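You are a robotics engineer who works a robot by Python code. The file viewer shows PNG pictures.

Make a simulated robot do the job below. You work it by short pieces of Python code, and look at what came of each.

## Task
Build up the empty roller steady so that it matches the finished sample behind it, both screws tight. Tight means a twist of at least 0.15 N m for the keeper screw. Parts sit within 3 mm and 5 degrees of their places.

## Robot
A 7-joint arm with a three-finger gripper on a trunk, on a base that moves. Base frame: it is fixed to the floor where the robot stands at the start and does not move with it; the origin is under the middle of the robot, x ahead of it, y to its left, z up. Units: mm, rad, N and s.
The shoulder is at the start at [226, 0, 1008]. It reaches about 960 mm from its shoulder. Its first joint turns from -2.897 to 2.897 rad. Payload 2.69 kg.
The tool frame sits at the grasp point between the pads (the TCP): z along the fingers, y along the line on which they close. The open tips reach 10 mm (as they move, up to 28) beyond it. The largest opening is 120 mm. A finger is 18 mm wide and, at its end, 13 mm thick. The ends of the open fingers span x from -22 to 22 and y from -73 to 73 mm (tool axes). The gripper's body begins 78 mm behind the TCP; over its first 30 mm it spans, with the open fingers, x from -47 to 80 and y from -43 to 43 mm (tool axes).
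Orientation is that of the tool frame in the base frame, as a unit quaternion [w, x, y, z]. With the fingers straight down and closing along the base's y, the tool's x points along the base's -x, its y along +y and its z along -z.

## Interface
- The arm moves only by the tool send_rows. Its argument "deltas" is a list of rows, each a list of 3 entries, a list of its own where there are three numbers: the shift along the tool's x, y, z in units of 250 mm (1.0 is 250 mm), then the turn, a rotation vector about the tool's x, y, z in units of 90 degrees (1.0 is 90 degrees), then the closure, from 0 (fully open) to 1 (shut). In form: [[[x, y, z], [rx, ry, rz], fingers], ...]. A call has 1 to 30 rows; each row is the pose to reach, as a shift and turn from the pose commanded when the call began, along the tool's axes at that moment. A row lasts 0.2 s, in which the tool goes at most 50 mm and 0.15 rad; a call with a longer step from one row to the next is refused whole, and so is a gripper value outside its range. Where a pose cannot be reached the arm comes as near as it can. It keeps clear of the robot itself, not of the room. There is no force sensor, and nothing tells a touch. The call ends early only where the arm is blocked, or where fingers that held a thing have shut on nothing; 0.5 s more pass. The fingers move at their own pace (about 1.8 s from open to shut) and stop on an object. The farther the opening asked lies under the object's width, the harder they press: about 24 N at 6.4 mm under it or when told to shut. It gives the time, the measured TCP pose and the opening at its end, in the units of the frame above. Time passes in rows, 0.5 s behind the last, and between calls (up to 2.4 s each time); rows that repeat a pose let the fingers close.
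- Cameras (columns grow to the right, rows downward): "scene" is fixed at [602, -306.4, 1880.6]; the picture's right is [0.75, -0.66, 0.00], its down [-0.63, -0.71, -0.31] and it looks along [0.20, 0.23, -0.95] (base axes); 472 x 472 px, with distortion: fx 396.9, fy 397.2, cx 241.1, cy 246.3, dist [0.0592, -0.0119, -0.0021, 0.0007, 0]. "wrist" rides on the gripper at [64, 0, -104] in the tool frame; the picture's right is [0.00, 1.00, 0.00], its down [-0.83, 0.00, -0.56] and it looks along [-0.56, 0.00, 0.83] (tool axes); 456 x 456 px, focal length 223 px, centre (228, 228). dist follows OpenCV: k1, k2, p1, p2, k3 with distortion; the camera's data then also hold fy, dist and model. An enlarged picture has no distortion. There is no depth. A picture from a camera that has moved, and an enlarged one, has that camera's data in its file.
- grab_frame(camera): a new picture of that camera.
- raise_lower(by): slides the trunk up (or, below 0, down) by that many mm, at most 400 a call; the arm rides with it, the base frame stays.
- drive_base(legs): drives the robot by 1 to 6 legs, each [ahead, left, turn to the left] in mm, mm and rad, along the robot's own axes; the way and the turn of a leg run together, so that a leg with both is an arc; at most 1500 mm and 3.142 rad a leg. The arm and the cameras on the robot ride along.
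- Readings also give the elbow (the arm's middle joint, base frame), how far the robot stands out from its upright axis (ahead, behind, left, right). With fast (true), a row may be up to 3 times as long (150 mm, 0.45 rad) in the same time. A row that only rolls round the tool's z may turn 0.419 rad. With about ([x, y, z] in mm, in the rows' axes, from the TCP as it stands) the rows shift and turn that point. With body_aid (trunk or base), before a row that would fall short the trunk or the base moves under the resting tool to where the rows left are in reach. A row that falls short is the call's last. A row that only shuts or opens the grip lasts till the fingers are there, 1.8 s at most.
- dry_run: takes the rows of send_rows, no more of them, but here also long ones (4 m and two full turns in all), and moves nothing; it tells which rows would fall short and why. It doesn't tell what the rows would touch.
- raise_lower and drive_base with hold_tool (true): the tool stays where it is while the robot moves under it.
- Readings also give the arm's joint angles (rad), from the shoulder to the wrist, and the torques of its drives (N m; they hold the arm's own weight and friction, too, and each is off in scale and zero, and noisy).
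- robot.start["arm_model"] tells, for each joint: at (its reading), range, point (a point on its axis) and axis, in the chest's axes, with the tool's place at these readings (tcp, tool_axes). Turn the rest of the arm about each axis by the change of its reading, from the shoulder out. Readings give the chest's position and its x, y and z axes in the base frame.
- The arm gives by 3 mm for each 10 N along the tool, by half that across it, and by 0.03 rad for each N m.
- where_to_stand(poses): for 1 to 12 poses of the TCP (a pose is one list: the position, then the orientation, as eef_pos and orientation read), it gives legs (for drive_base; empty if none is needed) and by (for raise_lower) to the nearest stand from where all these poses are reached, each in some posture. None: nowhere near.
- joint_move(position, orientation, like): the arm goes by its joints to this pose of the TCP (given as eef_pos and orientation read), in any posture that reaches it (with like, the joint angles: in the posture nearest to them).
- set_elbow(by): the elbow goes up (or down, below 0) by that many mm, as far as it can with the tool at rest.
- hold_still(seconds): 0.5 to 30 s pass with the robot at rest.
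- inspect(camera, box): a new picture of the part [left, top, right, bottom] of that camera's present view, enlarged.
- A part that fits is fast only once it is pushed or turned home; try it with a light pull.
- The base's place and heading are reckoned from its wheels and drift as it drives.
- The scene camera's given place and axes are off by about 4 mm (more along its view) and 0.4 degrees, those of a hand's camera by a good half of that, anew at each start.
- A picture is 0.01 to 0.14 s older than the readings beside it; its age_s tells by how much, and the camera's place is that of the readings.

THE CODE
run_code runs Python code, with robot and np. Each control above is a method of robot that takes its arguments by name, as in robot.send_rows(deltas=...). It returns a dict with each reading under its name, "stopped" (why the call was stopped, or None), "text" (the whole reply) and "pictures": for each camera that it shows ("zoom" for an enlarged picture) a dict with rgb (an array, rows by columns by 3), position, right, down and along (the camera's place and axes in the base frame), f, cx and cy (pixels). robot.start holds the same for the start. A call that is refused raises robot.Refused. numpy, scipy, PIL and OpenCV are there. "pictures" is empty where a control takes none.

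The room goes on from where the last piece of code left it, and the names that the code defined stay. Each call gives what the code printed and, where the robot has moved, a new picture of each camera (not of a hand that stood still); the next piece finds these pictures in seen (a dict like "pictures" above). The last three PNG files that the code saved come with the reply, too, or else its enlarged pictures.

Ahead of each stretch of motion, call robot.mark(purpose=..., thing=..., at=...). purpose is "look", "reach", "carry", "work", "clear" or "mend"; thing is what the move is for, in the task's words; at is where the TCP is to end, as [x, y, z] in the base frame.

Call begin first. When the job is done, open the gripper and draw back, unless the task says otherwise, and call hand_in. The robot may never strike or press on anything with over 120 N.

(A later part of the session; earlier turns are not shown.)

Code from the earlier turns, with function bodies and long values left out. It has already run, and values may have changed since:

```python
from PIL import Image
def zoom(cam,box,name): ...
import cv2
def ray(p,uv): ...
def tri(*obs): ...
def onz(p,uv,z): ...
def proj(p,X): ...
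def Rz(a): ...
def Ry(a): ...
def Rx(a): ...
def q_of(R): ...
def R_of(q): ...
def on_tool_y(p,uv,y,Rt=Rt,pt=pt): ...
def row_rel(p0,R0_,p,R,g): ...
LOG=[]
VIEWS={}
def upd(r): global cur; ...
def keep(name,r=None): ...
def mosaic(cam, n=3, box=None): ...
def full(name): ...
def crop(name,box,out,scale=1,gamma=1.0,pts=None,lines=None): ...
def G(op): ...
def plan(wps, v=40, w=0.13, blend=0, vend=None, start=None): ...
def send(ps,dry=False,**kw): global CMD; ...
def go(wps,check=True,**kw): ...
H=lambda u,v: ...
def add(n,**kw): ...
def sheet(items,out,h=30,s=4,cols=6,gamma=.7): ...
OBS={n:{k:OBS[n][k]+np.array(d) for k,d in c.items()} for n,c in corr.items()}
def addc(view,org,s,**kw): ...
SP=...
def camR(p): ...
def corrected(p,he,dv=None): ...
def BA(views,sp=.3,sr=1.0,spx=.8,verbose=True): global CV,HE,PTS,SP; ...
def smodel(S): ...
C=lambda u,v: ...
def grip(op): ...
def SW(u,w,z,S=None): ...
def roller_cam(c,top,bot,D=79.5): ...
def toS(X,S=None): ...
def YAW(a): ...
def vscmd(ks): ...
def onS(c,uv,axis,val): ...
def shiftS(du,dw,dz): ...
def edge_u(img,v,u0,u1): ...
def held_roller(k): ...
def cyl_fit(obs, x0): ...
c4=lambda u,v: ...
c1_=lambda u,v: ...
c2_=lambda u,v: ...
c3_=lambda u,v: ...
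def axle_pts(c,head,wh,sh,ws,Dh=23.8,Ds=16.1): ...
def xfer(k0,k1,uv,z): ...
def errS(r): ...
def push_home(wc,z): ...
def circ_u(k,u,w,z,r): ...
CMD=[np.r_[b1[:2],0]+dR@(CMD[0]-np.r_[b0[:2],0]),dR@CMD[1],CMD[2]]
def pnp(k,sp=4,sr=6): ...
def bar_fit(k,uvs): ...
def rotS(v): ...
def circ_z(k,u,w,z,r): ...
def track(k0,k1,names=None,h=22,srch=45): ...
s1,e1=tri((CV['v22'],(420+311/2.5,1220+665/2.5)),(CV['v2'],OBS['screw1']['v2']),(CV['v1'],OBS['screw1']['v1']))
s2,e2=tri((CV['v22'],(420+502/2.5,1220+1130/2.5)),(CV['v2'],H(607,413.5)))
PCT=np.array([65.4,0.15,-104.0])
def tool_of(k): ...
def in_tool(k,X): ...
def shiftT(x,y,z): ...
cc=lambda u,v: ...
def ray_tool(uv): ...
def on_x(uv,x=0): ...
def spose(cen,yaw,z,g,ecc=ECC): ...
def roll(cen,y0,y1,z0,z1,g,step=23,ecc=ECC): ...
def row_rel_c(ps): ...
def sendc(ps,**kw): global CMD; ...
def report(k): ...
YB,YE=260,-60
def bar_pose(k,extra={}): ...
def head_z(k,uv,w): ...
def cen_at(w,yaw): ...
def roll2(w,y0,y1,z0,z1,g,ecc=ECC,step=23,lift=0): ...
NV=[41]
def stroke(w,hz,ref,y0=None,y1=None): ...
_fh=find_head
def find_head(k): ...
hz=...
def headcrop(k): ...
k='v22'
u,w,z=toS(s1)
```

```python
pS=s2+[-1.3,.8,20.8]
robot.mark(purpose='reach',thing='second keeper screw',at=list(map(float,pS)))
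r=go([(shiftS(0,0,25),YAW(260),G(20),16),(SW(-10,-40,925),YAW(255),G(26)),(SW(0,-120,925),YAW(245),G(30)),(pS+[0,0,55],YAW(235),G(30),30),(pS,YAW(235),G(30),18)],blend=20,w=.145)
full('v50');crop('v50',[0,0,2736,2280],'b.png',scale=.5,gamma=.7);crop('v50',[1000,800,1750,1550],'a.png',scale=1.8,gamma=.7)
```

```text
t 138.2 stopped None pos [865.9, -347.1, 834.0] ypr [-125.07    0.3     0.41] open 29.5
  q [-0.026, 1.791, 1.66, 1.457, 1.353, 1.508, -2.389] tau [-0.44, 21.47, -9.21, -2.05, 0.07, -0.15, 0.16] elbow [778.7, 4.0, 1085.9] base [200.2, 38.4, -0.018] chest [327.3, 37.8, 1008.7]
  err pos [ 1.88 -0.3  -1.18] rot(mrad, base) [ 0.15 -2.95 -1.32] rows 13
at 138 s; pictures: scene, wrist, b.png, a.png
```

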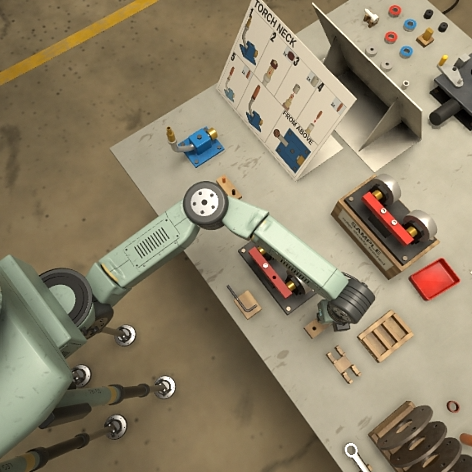

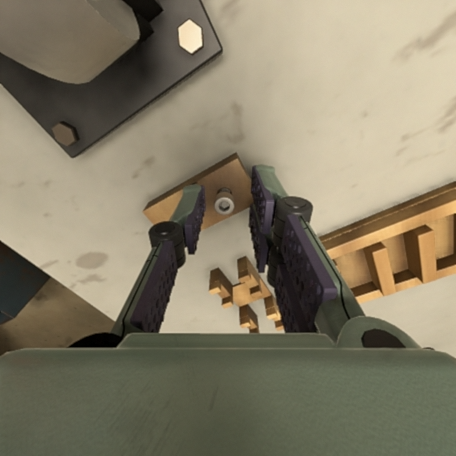

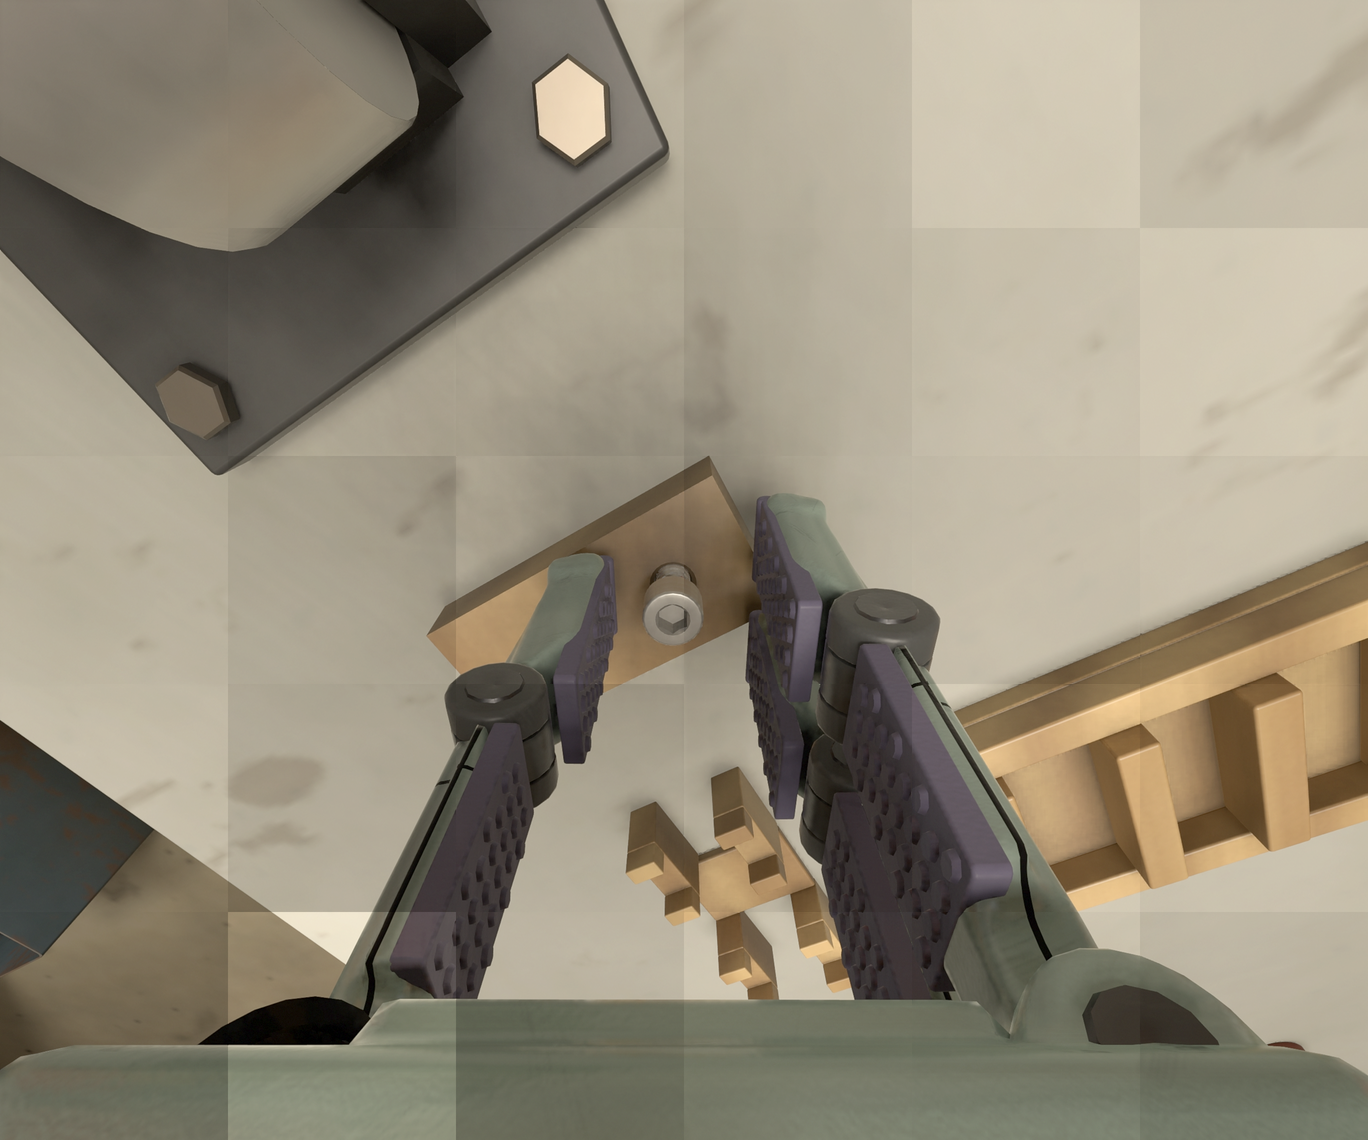

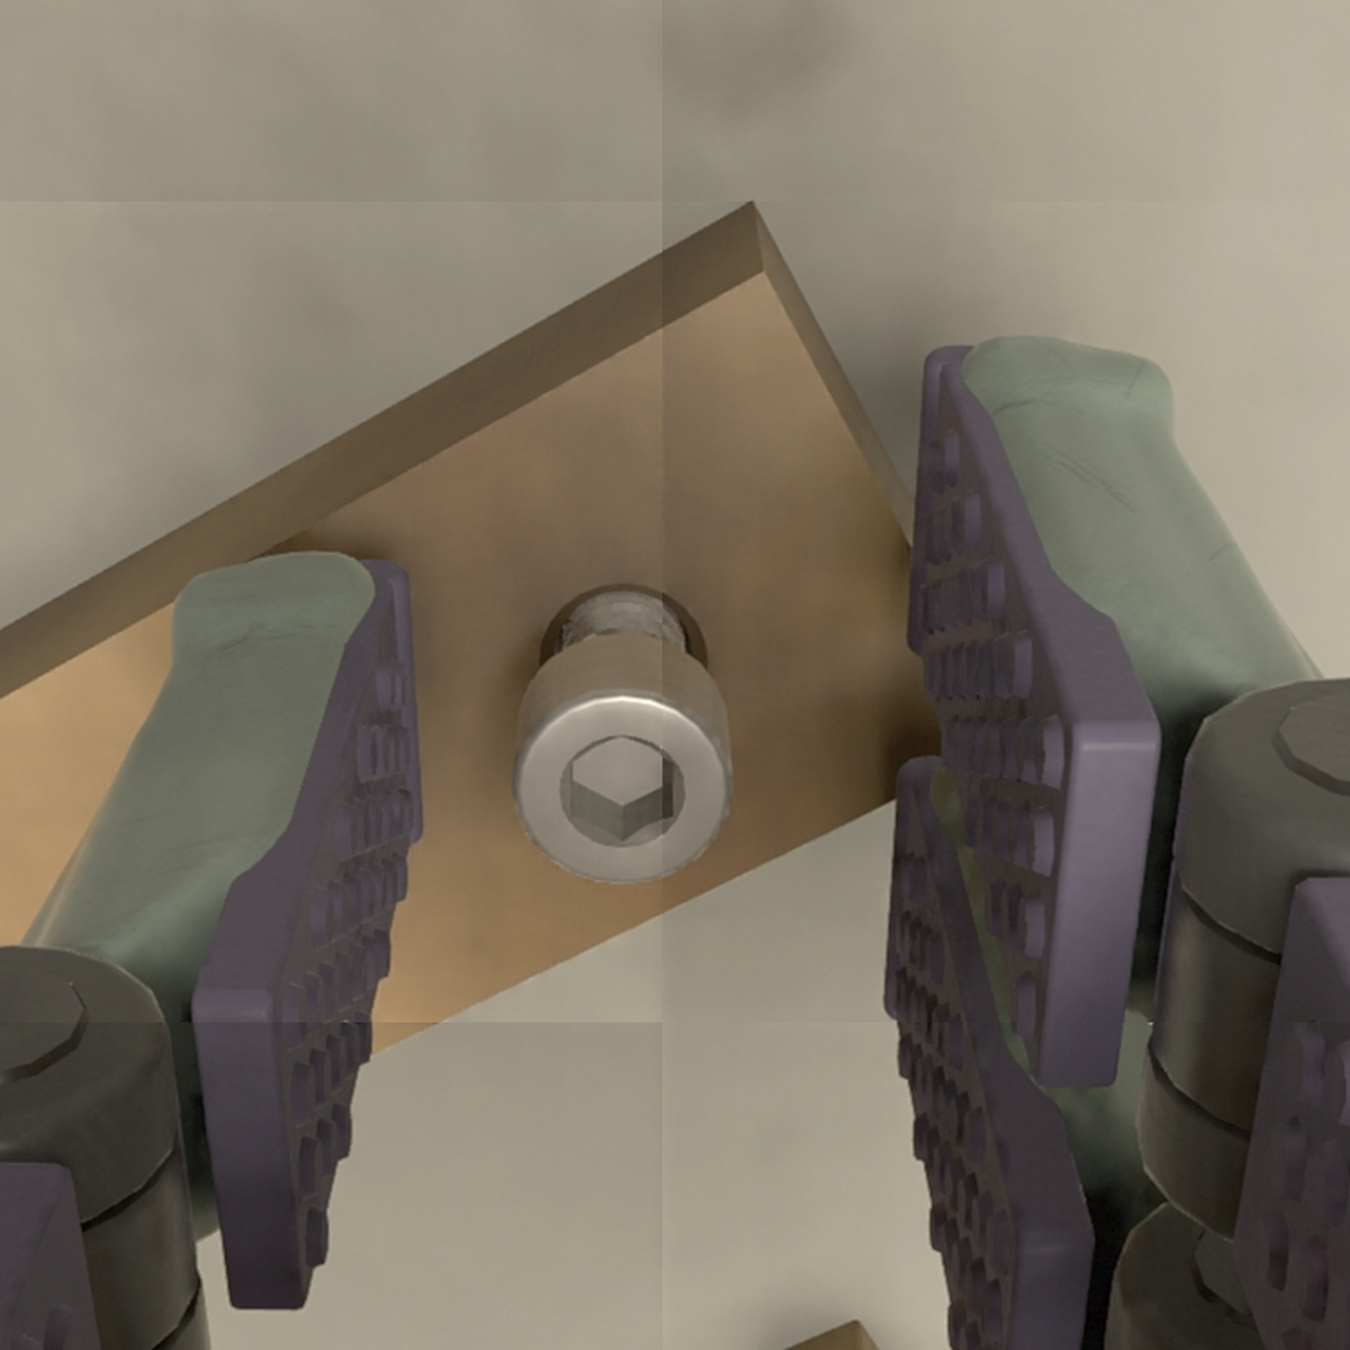

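```python
pS=shiftT(-2.3,-2.6,.4)
r=send([(pS,CMD[1],G(30)),(pS,CMD[1],G(0))]);print(errS(r))
full('v51');crop('v51',[1000,800,1750,1550],'a.png',scale=1.5,gamma=.7)
```

```text
t 139.2 stopped None pos [862.7, -346.9, 834.9] ypr [-125.07    0.25    0.52] open 9.8
  q [-0.028, 1.792, 1.658, 1.471, 1.353, 1.504, -2.403] tau [0.33, 20.44, -8.2, -1.97, -0.1, -0.06, 0.18] elbow [779.0, 4.7, 1085.3] base [200.2, 38.4, -0.018] chest [327.2, 37.9, 1008.7]
  err pos [2.13 0.29 0.15] rot(mrad, base) [-1.62 -3.87 -1.32] rows 2
[2.09 0.49 0.15]
at 139 s; pictures: scene, wrist, a.png
```

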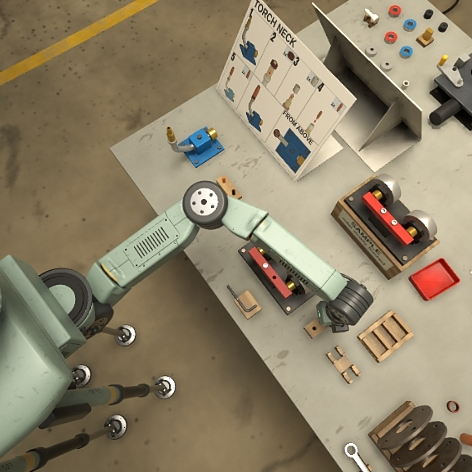

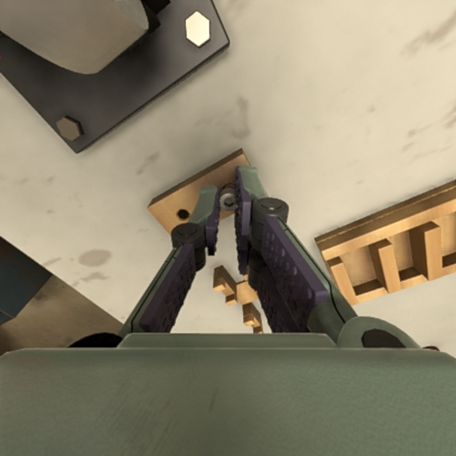

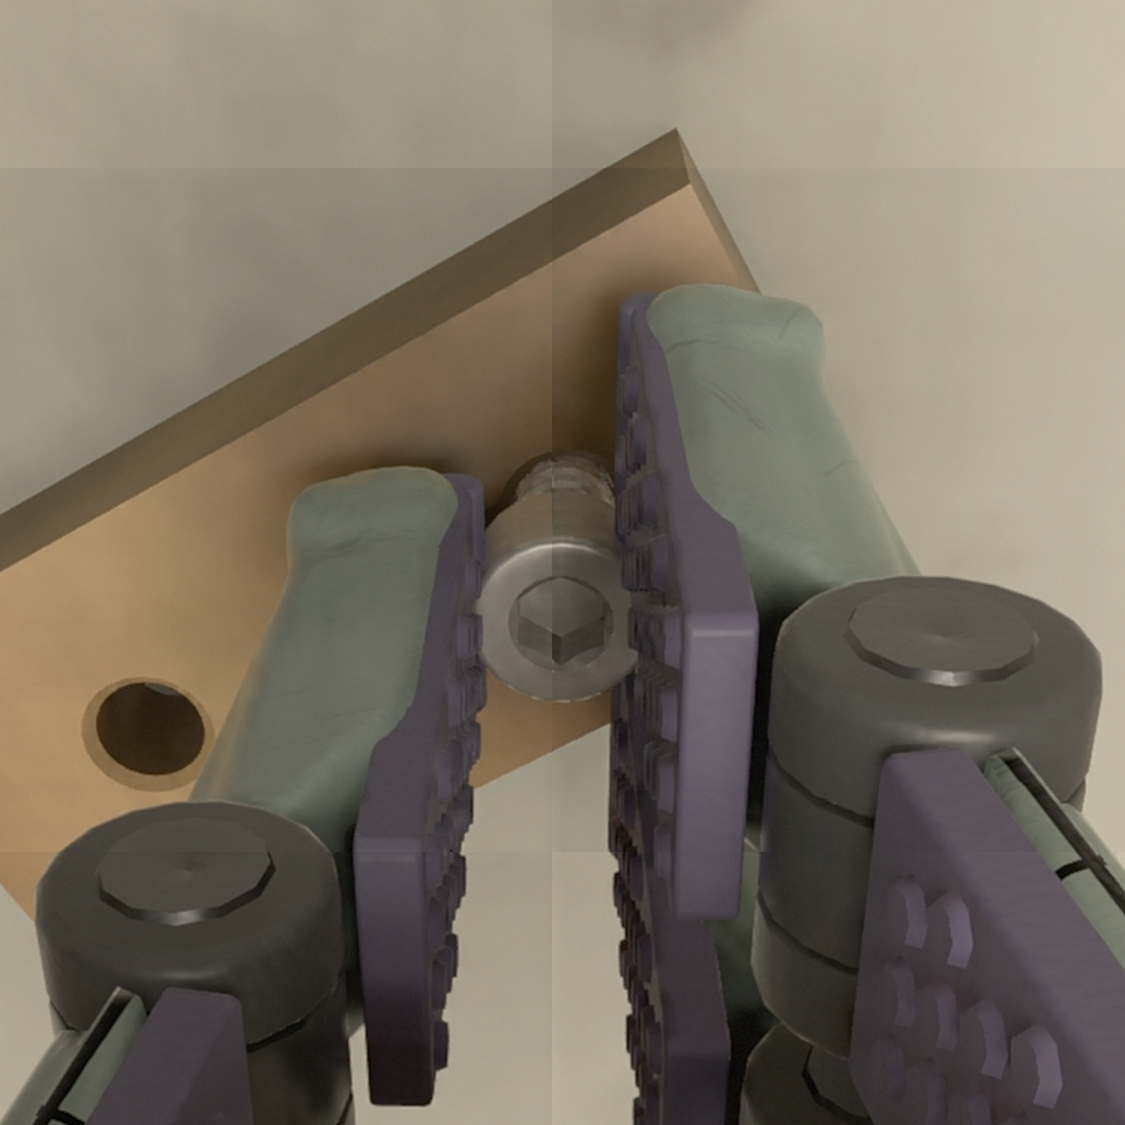

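```python
wR=-SP['s']
a=spose(cen_at(wR,260)+[.3,-.3],260,912.5,G(0))
robot.mark(purpose='carry',thing='second keeper screw',at=list(map(float,a[0]+[0,0,-24])))
r=go([(CMD[0]+[0,0,30],YAW(235),G(0),14),(SW(-5,-135,930),YAW(245),G(0)),(SW(-3,-28,932),YAW(260),G(0)),(a[0],a[1],G(0),14)],blend=12,w=.145)
full('v52');crop('v52',[0,0,2736,2280],'b.png',scale=.5,gamma=.6);crop('v52',[1000,600,1750,1350],'a.png',scale=1.8,gamma=.7)
```

```text
t 141.9 stopped None pos [825.8, -177.4, 910.6] ypr [-100.14   -0.03    0.57] open 9.8
  q [-0.543, 1.946, 1.468, 1.918, 1.194, 1.532, -2.8] tau [-0.18, 16.14, -8.92, -3.19, -0.04, -0.01, 0.19] elbow [733.6, 174.0, 1146.0] base [200.2, 38.4, -0.018] chest [327.2, 36.6, 1008.6]
  err pos [-1.17 -0.84 -1.9 ] rot(mrad, base) [-2.26 -3.74 -2.44] rows 11
at 142 s; pictures: scene, wrist, b.png, a.png
```

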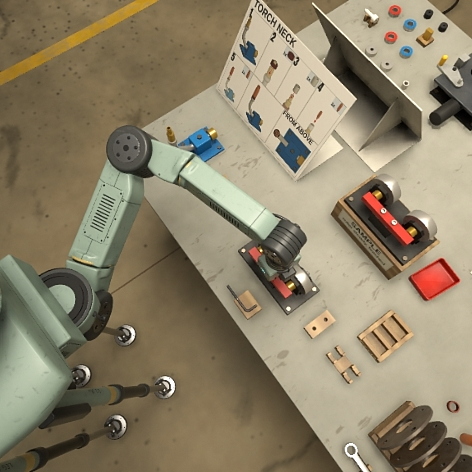

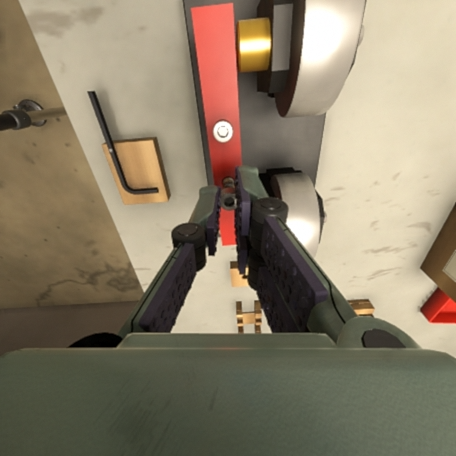

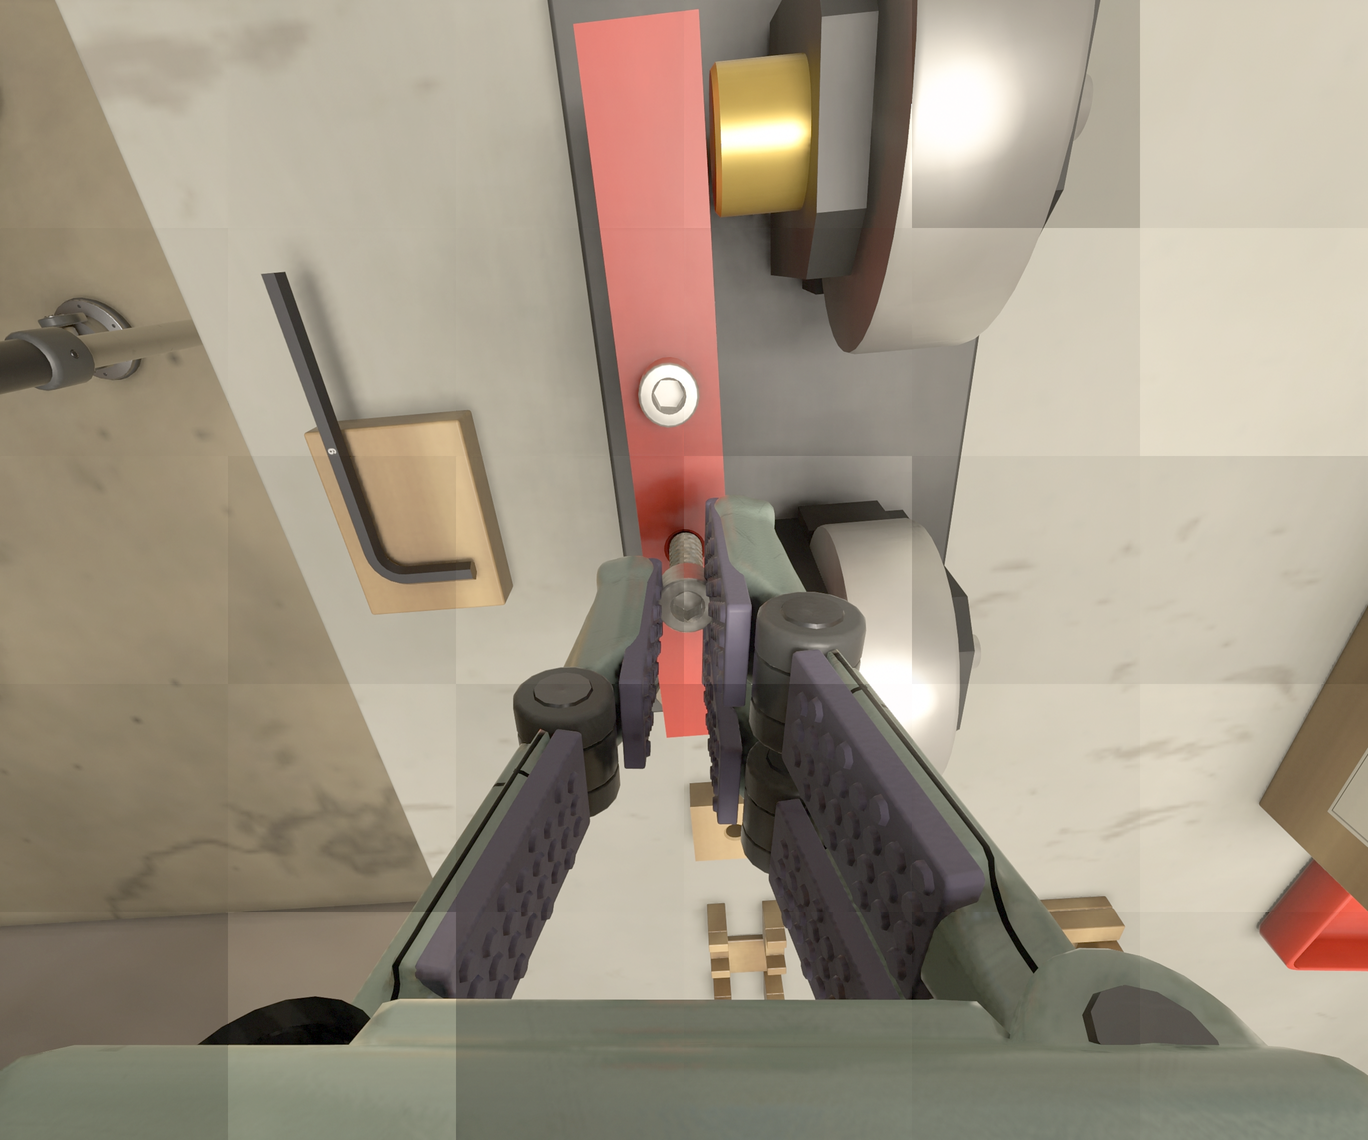

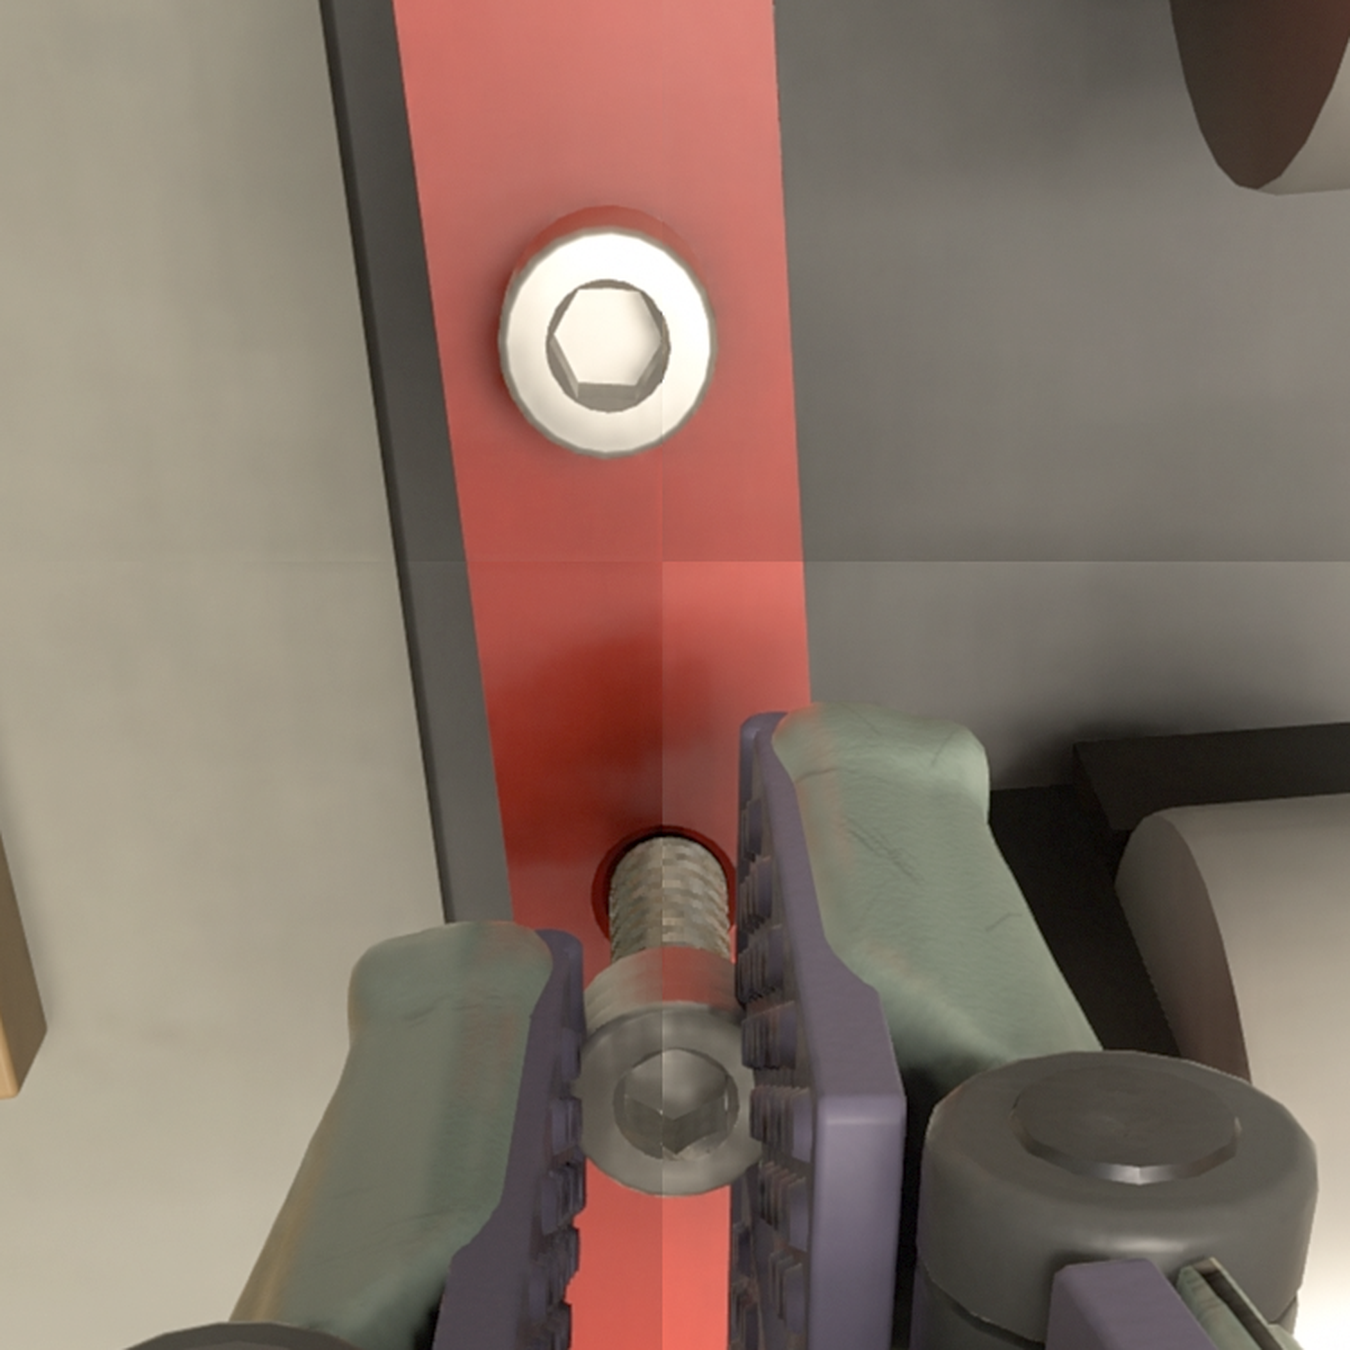

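```python
def refine(k,names,win=7):
    g=np.log(cv2.cvtColor(VIEWS[k]['rgb'],cv2.COLOR_RGB2GRAY).astype(np.float32)+12);g=cv2.GaussianBlur(g,(0,0),1)
    for n in names:
        p=cv2.cornerSubPix(g,np.float32(OBS[n][k]-.5).reshape(1,1,2),(win,win),(1,1),(3,40,.01))[0,0]+.5
        OBS[n][k]=p.astype(float)
d=dict(L1ot=(822,16),L2ot=(879,11),L1it=(817,213),L2it=(867,208),L1is=(806,279),L2is=(849,275),L1ib=(771,274),sbNL=(691,806),sbNR=(695,861),barNL=(573,25),barFL=(699,10),barNR=(666,737),R4is=(966,596),R4it=(974,650))
for n,uv in d.items(): add(n,v52=uv)
refine('v52',d);add('keydot',v52=(332,451))
pnp('v52');report('v52')
c2=lambda u,v:(1000+u/1.8,600+v/1.8)
X,e=tri((CV['v52'],c2(608,347)),(CV['v45'],(1290+430/5,1110+586/5)));print('screw1 head',toS(X),e)
for n in ('barNL','barFL','barNR'):
    X,e=tri((CV['v52'],OBS[n]['v52']),(CV['v45'],OBS[n]['v45']));print(n,toS(X),e)
hR=onz(CV['v52'],c2(666,895),853.2);print('bar hole R',toS(hR),in_tool('v52',hR))
p_,R_=tool_of('v52');ht=on_x(c2(676,1104));d_=ray_tool(c2(669,837));tp_=PCT+d_*(ht[2]+32.1-PCT[2])/d_[2]-[3.8,0,0]
print(ht,tp_,toS(p_+R_@ht),toS(p_+R_@tp_))
sheet([(n,'v52') for n in OBS if 'v52' in OBS[n]],'a.png')
```

```text
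v52 pnp rms 0.79 dv [ 0.22 -0.26  0.35  3.08  1.34 -0.8 ] worst [('L2is', array([ 2.4, -1.1])), ('sbNR', array([-0.9, -1.3])), ('L2ot', array([-1.1,  0. ]))]
   cam vs cmd [  65.79    0.96 -103.53] [  4.83 999.97  -5.26] [-557.21    7.06  830.34]
v52 tool [ -0.24 -17.77 912.  ] cmd [ -1.95 -18.08 912.5 ] axis [  11.27    0.76 -999.94]
screw1 head [  0.03  18.8  861.72] [0.01, 0.01]
barNL [-11.34  79.36 854.49] [0.07, 0.07]
barFL [ 10.6   79.57 854.61] [0.0, 0.0]
barNR [ -9.52 -80.73 853.66] [0.07, 0.07]
bar hole R [  0.68 -19.67 853.2 ] [-1.91  0.41 58.8 ]
[ 0.    0.95 22.66] [ 0.2   0.6  54.76] [  0.96 -17.83 889.35] [  1.   -17.58 857.24]
at 142 s; pictures: a.png
```

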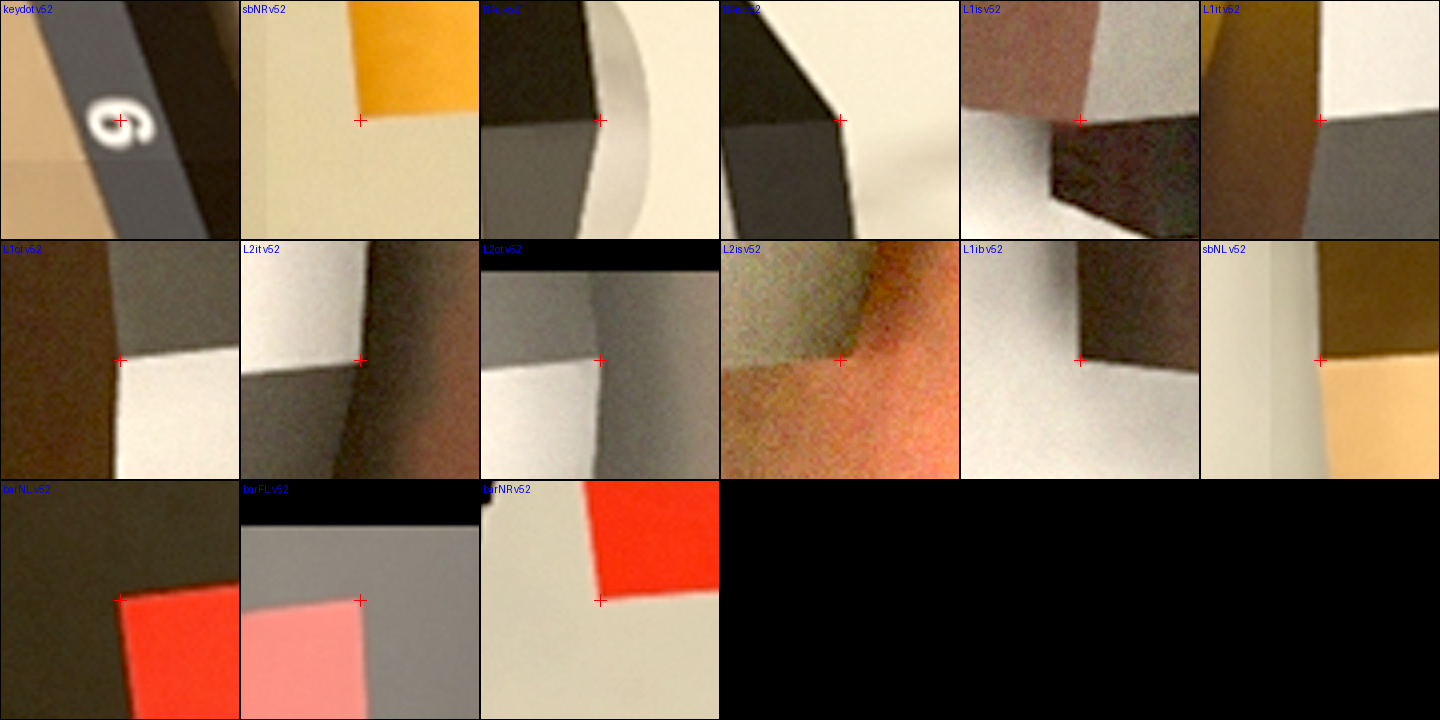

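```python
TILT=np.eye(3)
p=shiftS(-.35,-1.5,0)
r=go([(p+[0,0,-1],YAW(260),G(0),1.2),(p+[0,0,-22.5],YAW(260),G(0),5)]);print(errS(r))
def autoreg(k,names,win=7):
    # corners found near their projected places, then PnP; twice
    c=corrected(VIEWS[k],HE)
    for it in range(2):
        ok=[]
        for n in names:
            uv=proj(c,PTS[n])
            if 15<uv[0]<2720 and 15<uv[1]<2260: OBS.setdefault(n,{})[k]=uv;ok.append(n)
            else: OBS.get(n,{}).pop(k,None)
        refine(k,ok,win=16 if it==0 else win)
        if it==0:
            import io,contextlib
            with contextlib.redirect_stdout(io.StringIO()): pnp(k)
        else: pnp(k)
        c=CV[k]
NR260=['L1it','L2it','L1is','L2is','L1ib','sbNL','sbNR','R4is','R4it']
full('v53');autoreg('v53',NR260);report('v53');print('HEAD',head_z('v53',find_head('v53'),wR))
crop('v53',[0,0,2736,2280],'b.png',scale=.5,gamma=.6,pts=[OBS[n]['v53'] for n in NR260 if 'v53' in OBS[n]]);crop('v53',[1000,600,1750,1350],'a.png',scale=1.8,gamma=.7)
```

```text
t 143.8 stopped None pos [826.3, -178.5, 889.5] ypr [-100.14    0.35    0.29] open 9.8
  q [-0.529, 1.927, 1.508, 1.93, 1.22, 1.508, -2.81] tau [1.47, 15.45, -8.86, -2.78, -0.29, -1.09, 0.22] elbow [739.1, 169.2, 1134.9] base [200.2, 38.5, -0.018] chest [326.9, 37.0, 1008.7]
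  err pos [-0.18 -0.48 -0.5 ] rot(mrad, base) [ 5.14 -6.13 -2.43] rows 8
[-0.14 -0.49 -0.5 ]
v53 pnp rms 2.41 dv [-1.81  0.34  0.75 -0.19 15.57  4.04] worst [('L1it', array([-0.2, -6. ])), ('R4it', array([ 4.3, -0.7])), ('R4is', array([ 3.9, -0.1]))]
   cam vs cmd [  65.59   -2.42 -105.9 ] [  8.84 999.8  -18.2 ] [-552.27   20.05  833.43]
v53 tool [ -2.33 -18.7  891.5 ] cmd [ -2.3  -19.58 890.  ] axis [  18.61    5.06 -999.81]
HEAD [ -1.01 -18.93 867.88]
at 144 s; pictures: scene, wrist, b.png, a.png
```

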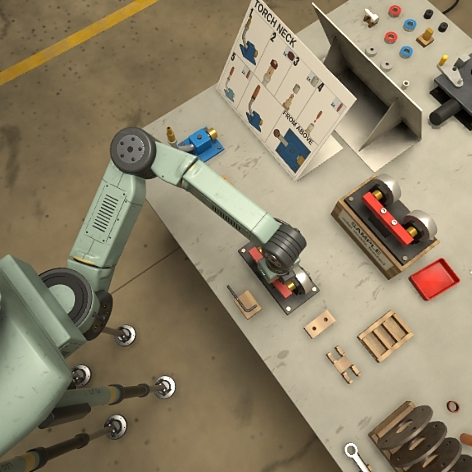

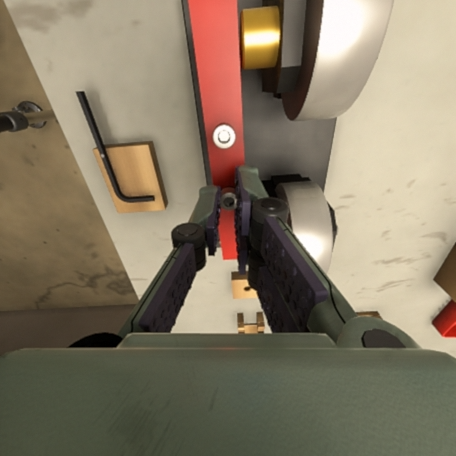

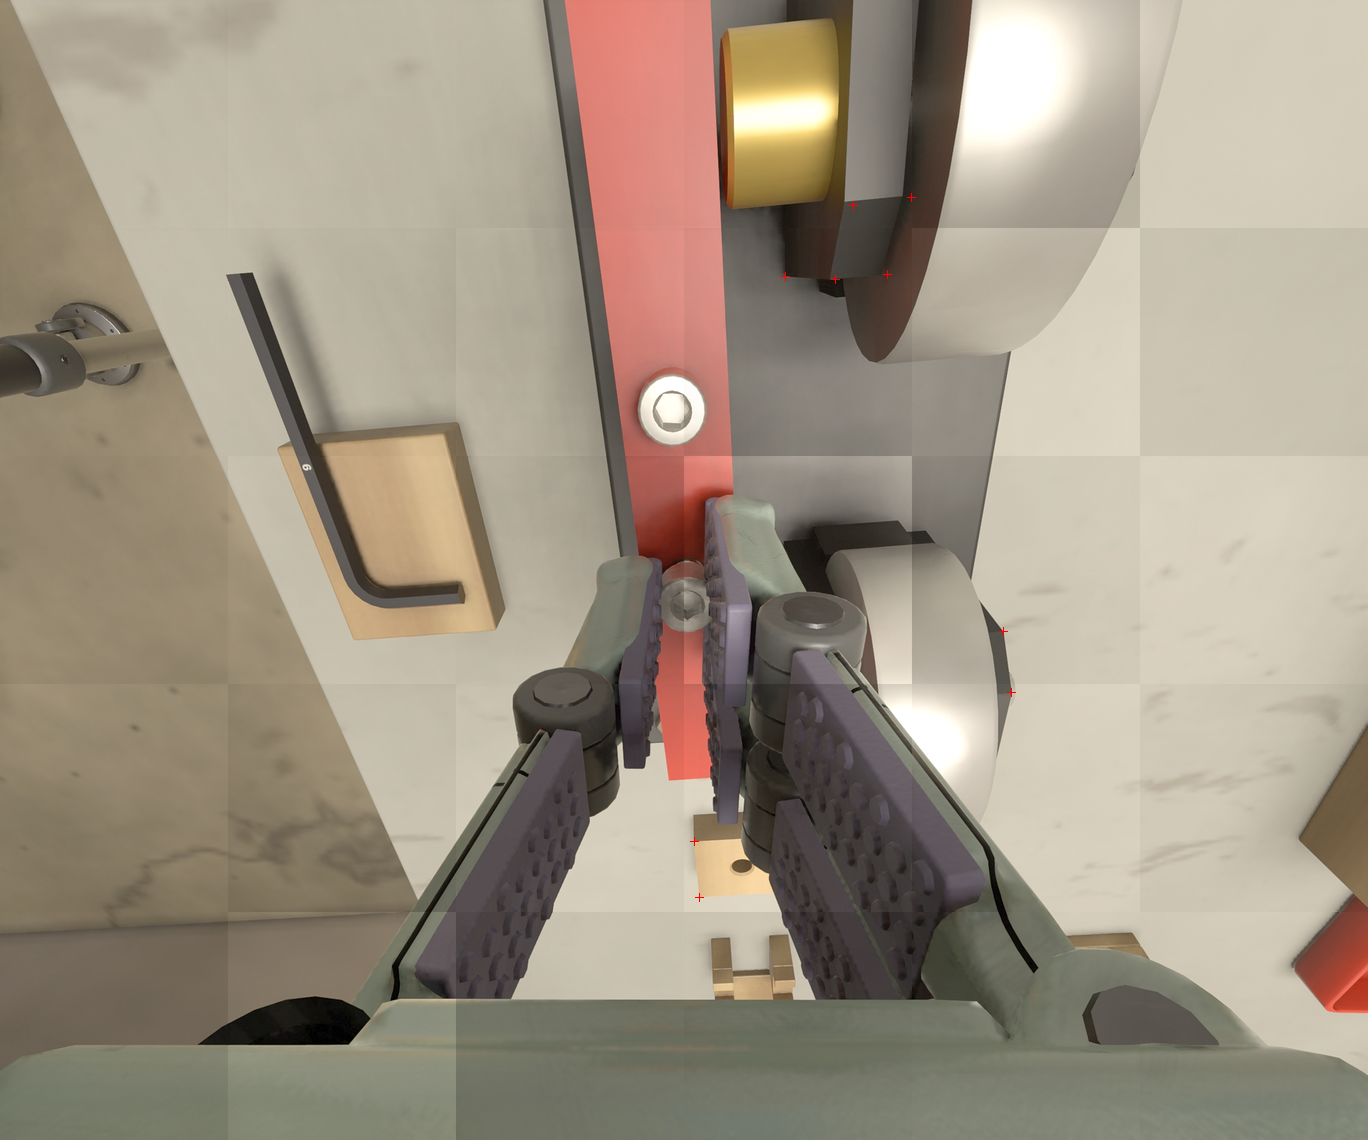

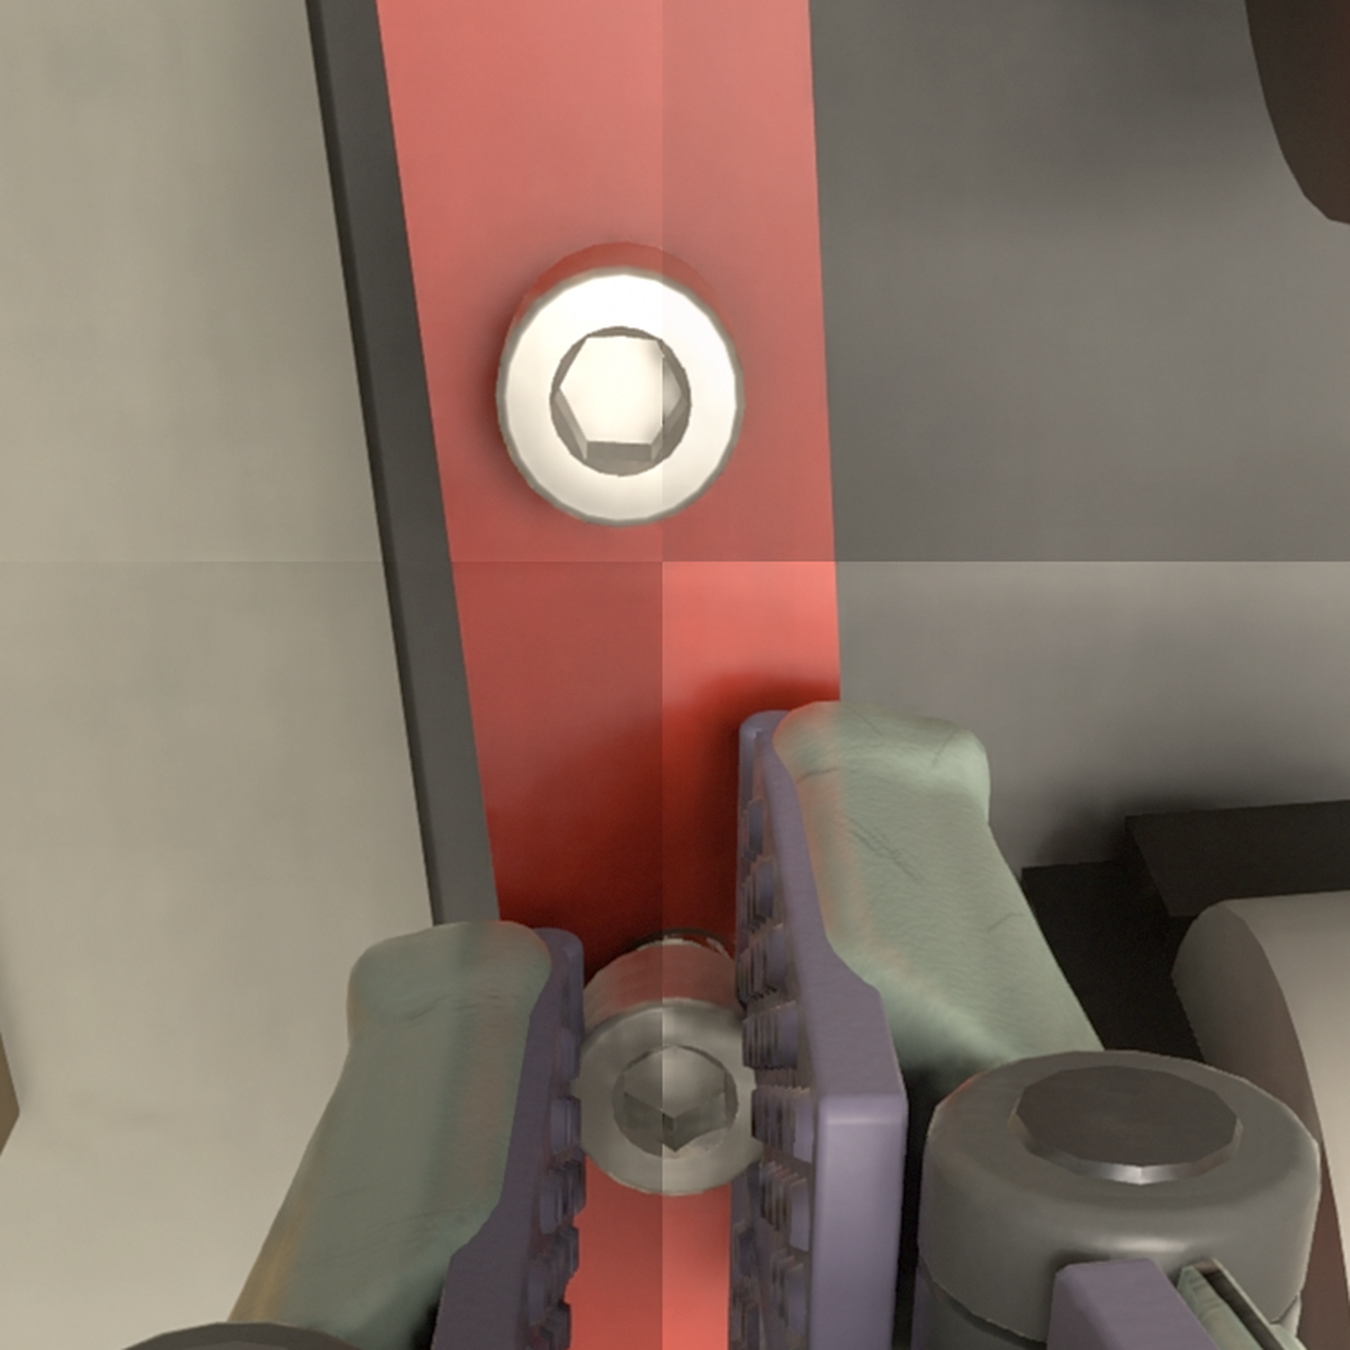

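```python
PTS['head1']=SW(0.03,18.8,861.72)
for n in NR260: OBS[n].pop('v53',None)
d=dict(L1it=(845,202),L1is=(831,278.5),L1ib=(785,276),sbNL=(694,841),sbNR=(699,897),R4is=(1003,631),R4it=(1012,692))
for n,uv in d.items(): add(n,v53=uv)
refine('v53',d);add('keydot',v53=(306.5,467));OBS['head1']={'v53':np.array(c2(620.5,403))};OBS['R1ib']['v53']=np.array(c2(1022,868))
pnp('v53');report('v53');print(head_z('v53',c2(674,1101),-18.85),find_head('v53'),c2(674,1101))
sheet([(n,'v53') for n in OBS if 'v53' in OBS[n]],'a.png')
```

```text
v53 pnp rms 0.74 dv [ 1.24  0.74  0.45  1.09  2.03 -0.09] worst [('R1ib', array([-0.8,  1.6])), ('sbNR', array([-0.5, -1.6])), ('sbNL', array([ 1.1, -0. ]))]
   cam vs cmd [  65.44    0.63 -106.37] [  4.83 999.98  -4.63] [-551.29    6.52  834.29]
v53 tool [ -0.96 -18.85 891.87] cmd [ -2.3  -19.58 890.  ] axis [   5.21    7.35 -999.96]
[ -0.01 -18.85 868.61] [1375.01 1211.5 ] (1374.4444444444443, 1211.6666666666665)
at 144 s; pictures: a.png
```

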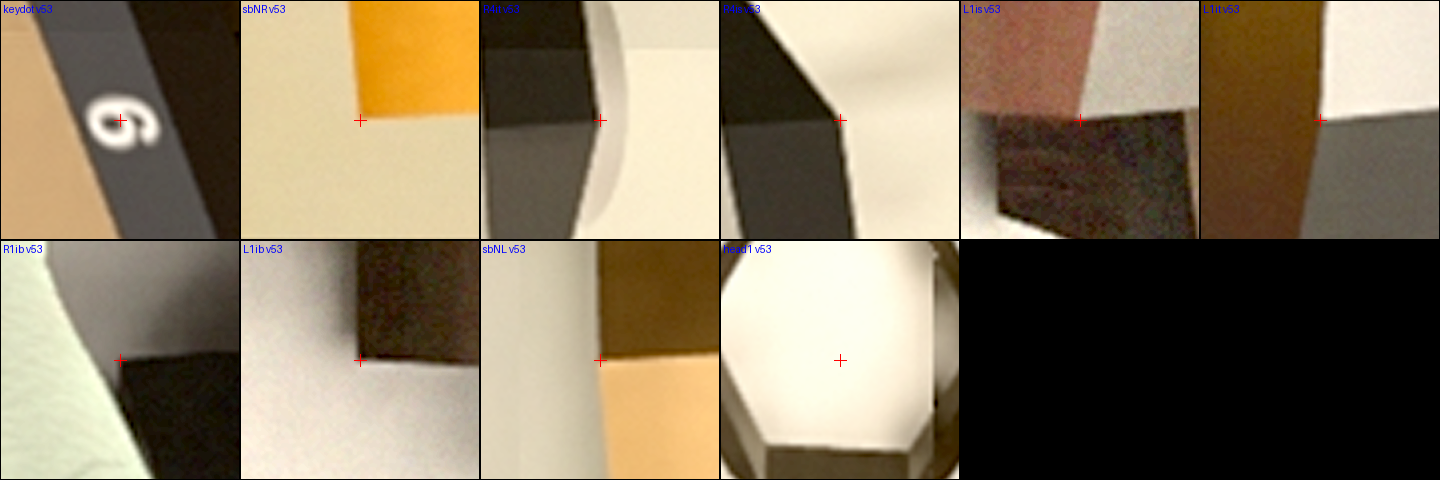

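```python
wR=-18.85
def cen_at(w,yaw):
    s=(yaw-YE)/(YB-YE);return np.array([-.1-1.2*s,w-.1+.6*s])
def back(w,y1,zend,zsafe=891.5,yb=None):
    yb=YB if yb is None else yb
    zs=max(zsafe,zend)
    ps=[(CMD[0],CMD[1],G(20))]
    if zs-CMD[0][2]>2: ps.append(spose(cen_at(w,y1),y1,zs,G(20)))
    rr=roll2(w,y1,yb,zs,zs,G(20));n=len(rr)
    for i,(p,R,g) in enumerate(rr):
        f=np.clip((i+1-(n-7))/7,0,1);ps.append((p+[0,0,(zend-zs)*f],R,g))
    return ps
def measure(w,ref):
    k1='v%d'%NV[0];NV[0]+=1
    full(k1);track(ref,k1,[n for n in OBS if ref in OBS[n] and n not in('boltNL','head1')],srch=60)
    for n in ('boltNL','head1'):
        if ref in OBS[n]: track(ref,k1,[n],h=80,srch=60)
    pnp(k1);report(k1);h=head_z(k1,find_head(k1),w);print('HEAD',h)
    return k1,h[2]
def stroke(w,hz,ref,y1=None,first=False,zsafe=891.5):
    y0=YB;y1=YE if y1 is None else y1
    adv=1.25*(y0-y1)/360;z=CMD[0][2]
    ps=([] if first else [(CMD[0],CMD[1],G(0))])+roll2(w,y0,y1,z-(1 if first else 0),z-adv-(1.5 if first else .5),G(0))
    r=sendc(ps)
    if r['stopped']: return None
    k='s%d'%NV[0];VIEWS[k]=robot.inspect(camera='wrist',box=[190,165,266,241])['pictures']['zoom']
    r=sendc(back(w,y1,hz-adv+20.6,zsafe))
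    k1,h=measure(w,ref);HIST.extend([k,k1])
    return h
HIST=['v53'];NV[0]=54
robot.mark(purpose='work',thing='second keeper screw',at=list(map(float,SW(0,wR,882))))
hz=868.6
for i in range(2):
    h=stroke(wR,hz,'v53',first=(i==0))
    if h is None or abs(h-(hz-1.11))>.8: print('unexpected',h,hz);break
    hz=(h+hz-1.11)/2
print(hz)
def hist(ks,out='a.png'):
    ks=list(ks);ks+=[ks[-1]]*(-len(ks)%3)
    Image.fromarray(np.vstack([np.hstack([headcrop(k) for k in ks[i:i+3]]) for i in range(0,len(ks),3)])).save(out)
hist(HIST)
```

```text
t 147.2 stopped None pos [826.2, -179.7, 888.0] ypr [-60.41   0.16   0.04] open 9.8
  q [-0.489, 1.66, 1.332, 1.927, 1.401, 1.766, 2.714] tau [0.79, 15.53, -7.08, -2.16, 0.65, -0.69, 0.24] elbow [760.7, 166.9, 1047.5] base [200.2, 38.4, -0.018] chest [326.7, 36.8, 1008.7]
  errS [-1.63 -1.84  0.61] rot(mrad, base) [ 2.73  0.73 -7.22] rows 15
t 151.5 stopped None pos [827.0, -177.1, 885.5] ypr [-99.98   0.32  -0.03] open 20.1
  q [-0.536, 1.934, 1.518, 1.936, 1.216, 1.492, -2.805] tau [-0.19, 16.77, -8.28, -3.34, -0.14, -0.01, 0.17] elbow [734.6, 171.4, 1139.4] base [200.2, 38.4, -0.018] chest [327.1, 36.6, 1008.6]
  errS [ 0.28 -0.34 -2.59] rot(mrad, base) [ 5.63 -0.49  0.38] rows 17
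v54 pnp rms 13.44 dv [ 1.42 -0.58  0.06  0.84  1.42  1.42] worst [('R1ib', array([-50.3,  33. ])), ('sbNR', array([-0.4, -1.4])), ('L1is', array([-1.1, -0.5]))]
   cam vs cmd [  65.43    1.27 -104.18] [  3.97 999.99  -2.72] [-553.68    4.47  832.72]
v54 tool [ -0.45 -17.88 887.95] cmd [ -2.15 -18.28 888.09] axis [   3.09    4.65 -999.98]
HEAD [  0.   -18.85 867.41]
t 155.5 stopped None pos [826.0, -177.7, 884.7] ypr [-60.26  -0.12  -0.2 ] open 11.6
  q [-0.496, 1.665, 1.344, 1.93, 1.396, 1.747, 2.716] tau [-0.68, 17.54, -9.64, -3.15, 1.12, -0.02, 0.18] elbow [758.8, 172.3, 1049.9] base [200.2, 38.4, -0.018] chest [326.9, 36.6, 1008.2]
  errS [-2.02  0.13 -1.78] rot(mrad, base) [-3.46  2.   -4.49] rows 16
t 159.8 stopped None pos [826.0, -177.6, 885.2] ypr [-100.14    0.01    0.16] open 19.7
  q [-0.534, 1.92, 1.511, 1.934, 1.225, 1.501, -2.808] tau [0.38, 16.07, -8.94, -3.05, 0.02, 0.06, 0.23] elbow [738.9, 173.6, 1135.3] base [200.2, 38.4, -0.018] chest [327.3, 36.6, 1008.3]
  errS [-0.67 -0.93 -1.74] rot(mrad, base) [-0.25 -2.82 -2.43] rows 17
v55 pnp rms 12.1 dv [ 0.47 -0.05 -0.36  1.79  3.37 -2.34] worst [('R1ib', array([-45.9,  28.7])), ('sbNR', array([-0.3, -1.4])), ('keydot', array([1.2, 0.3]))]
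   cam vs cmd [  64.85    1.1  -104.76] [  4.48 999.99  -2.02] [-555.93    4.18  831.22]
v55 tool [ -0.73 -18.73 887.55] cmd [ -2.15 -18.28 886.94] axis [    2.18     2.   -1000.  ]
HEAD [  0.11 -18.86 866.3 ]
866.3224419723249
at 160 s; pictures: scene, wrist, a.png
```

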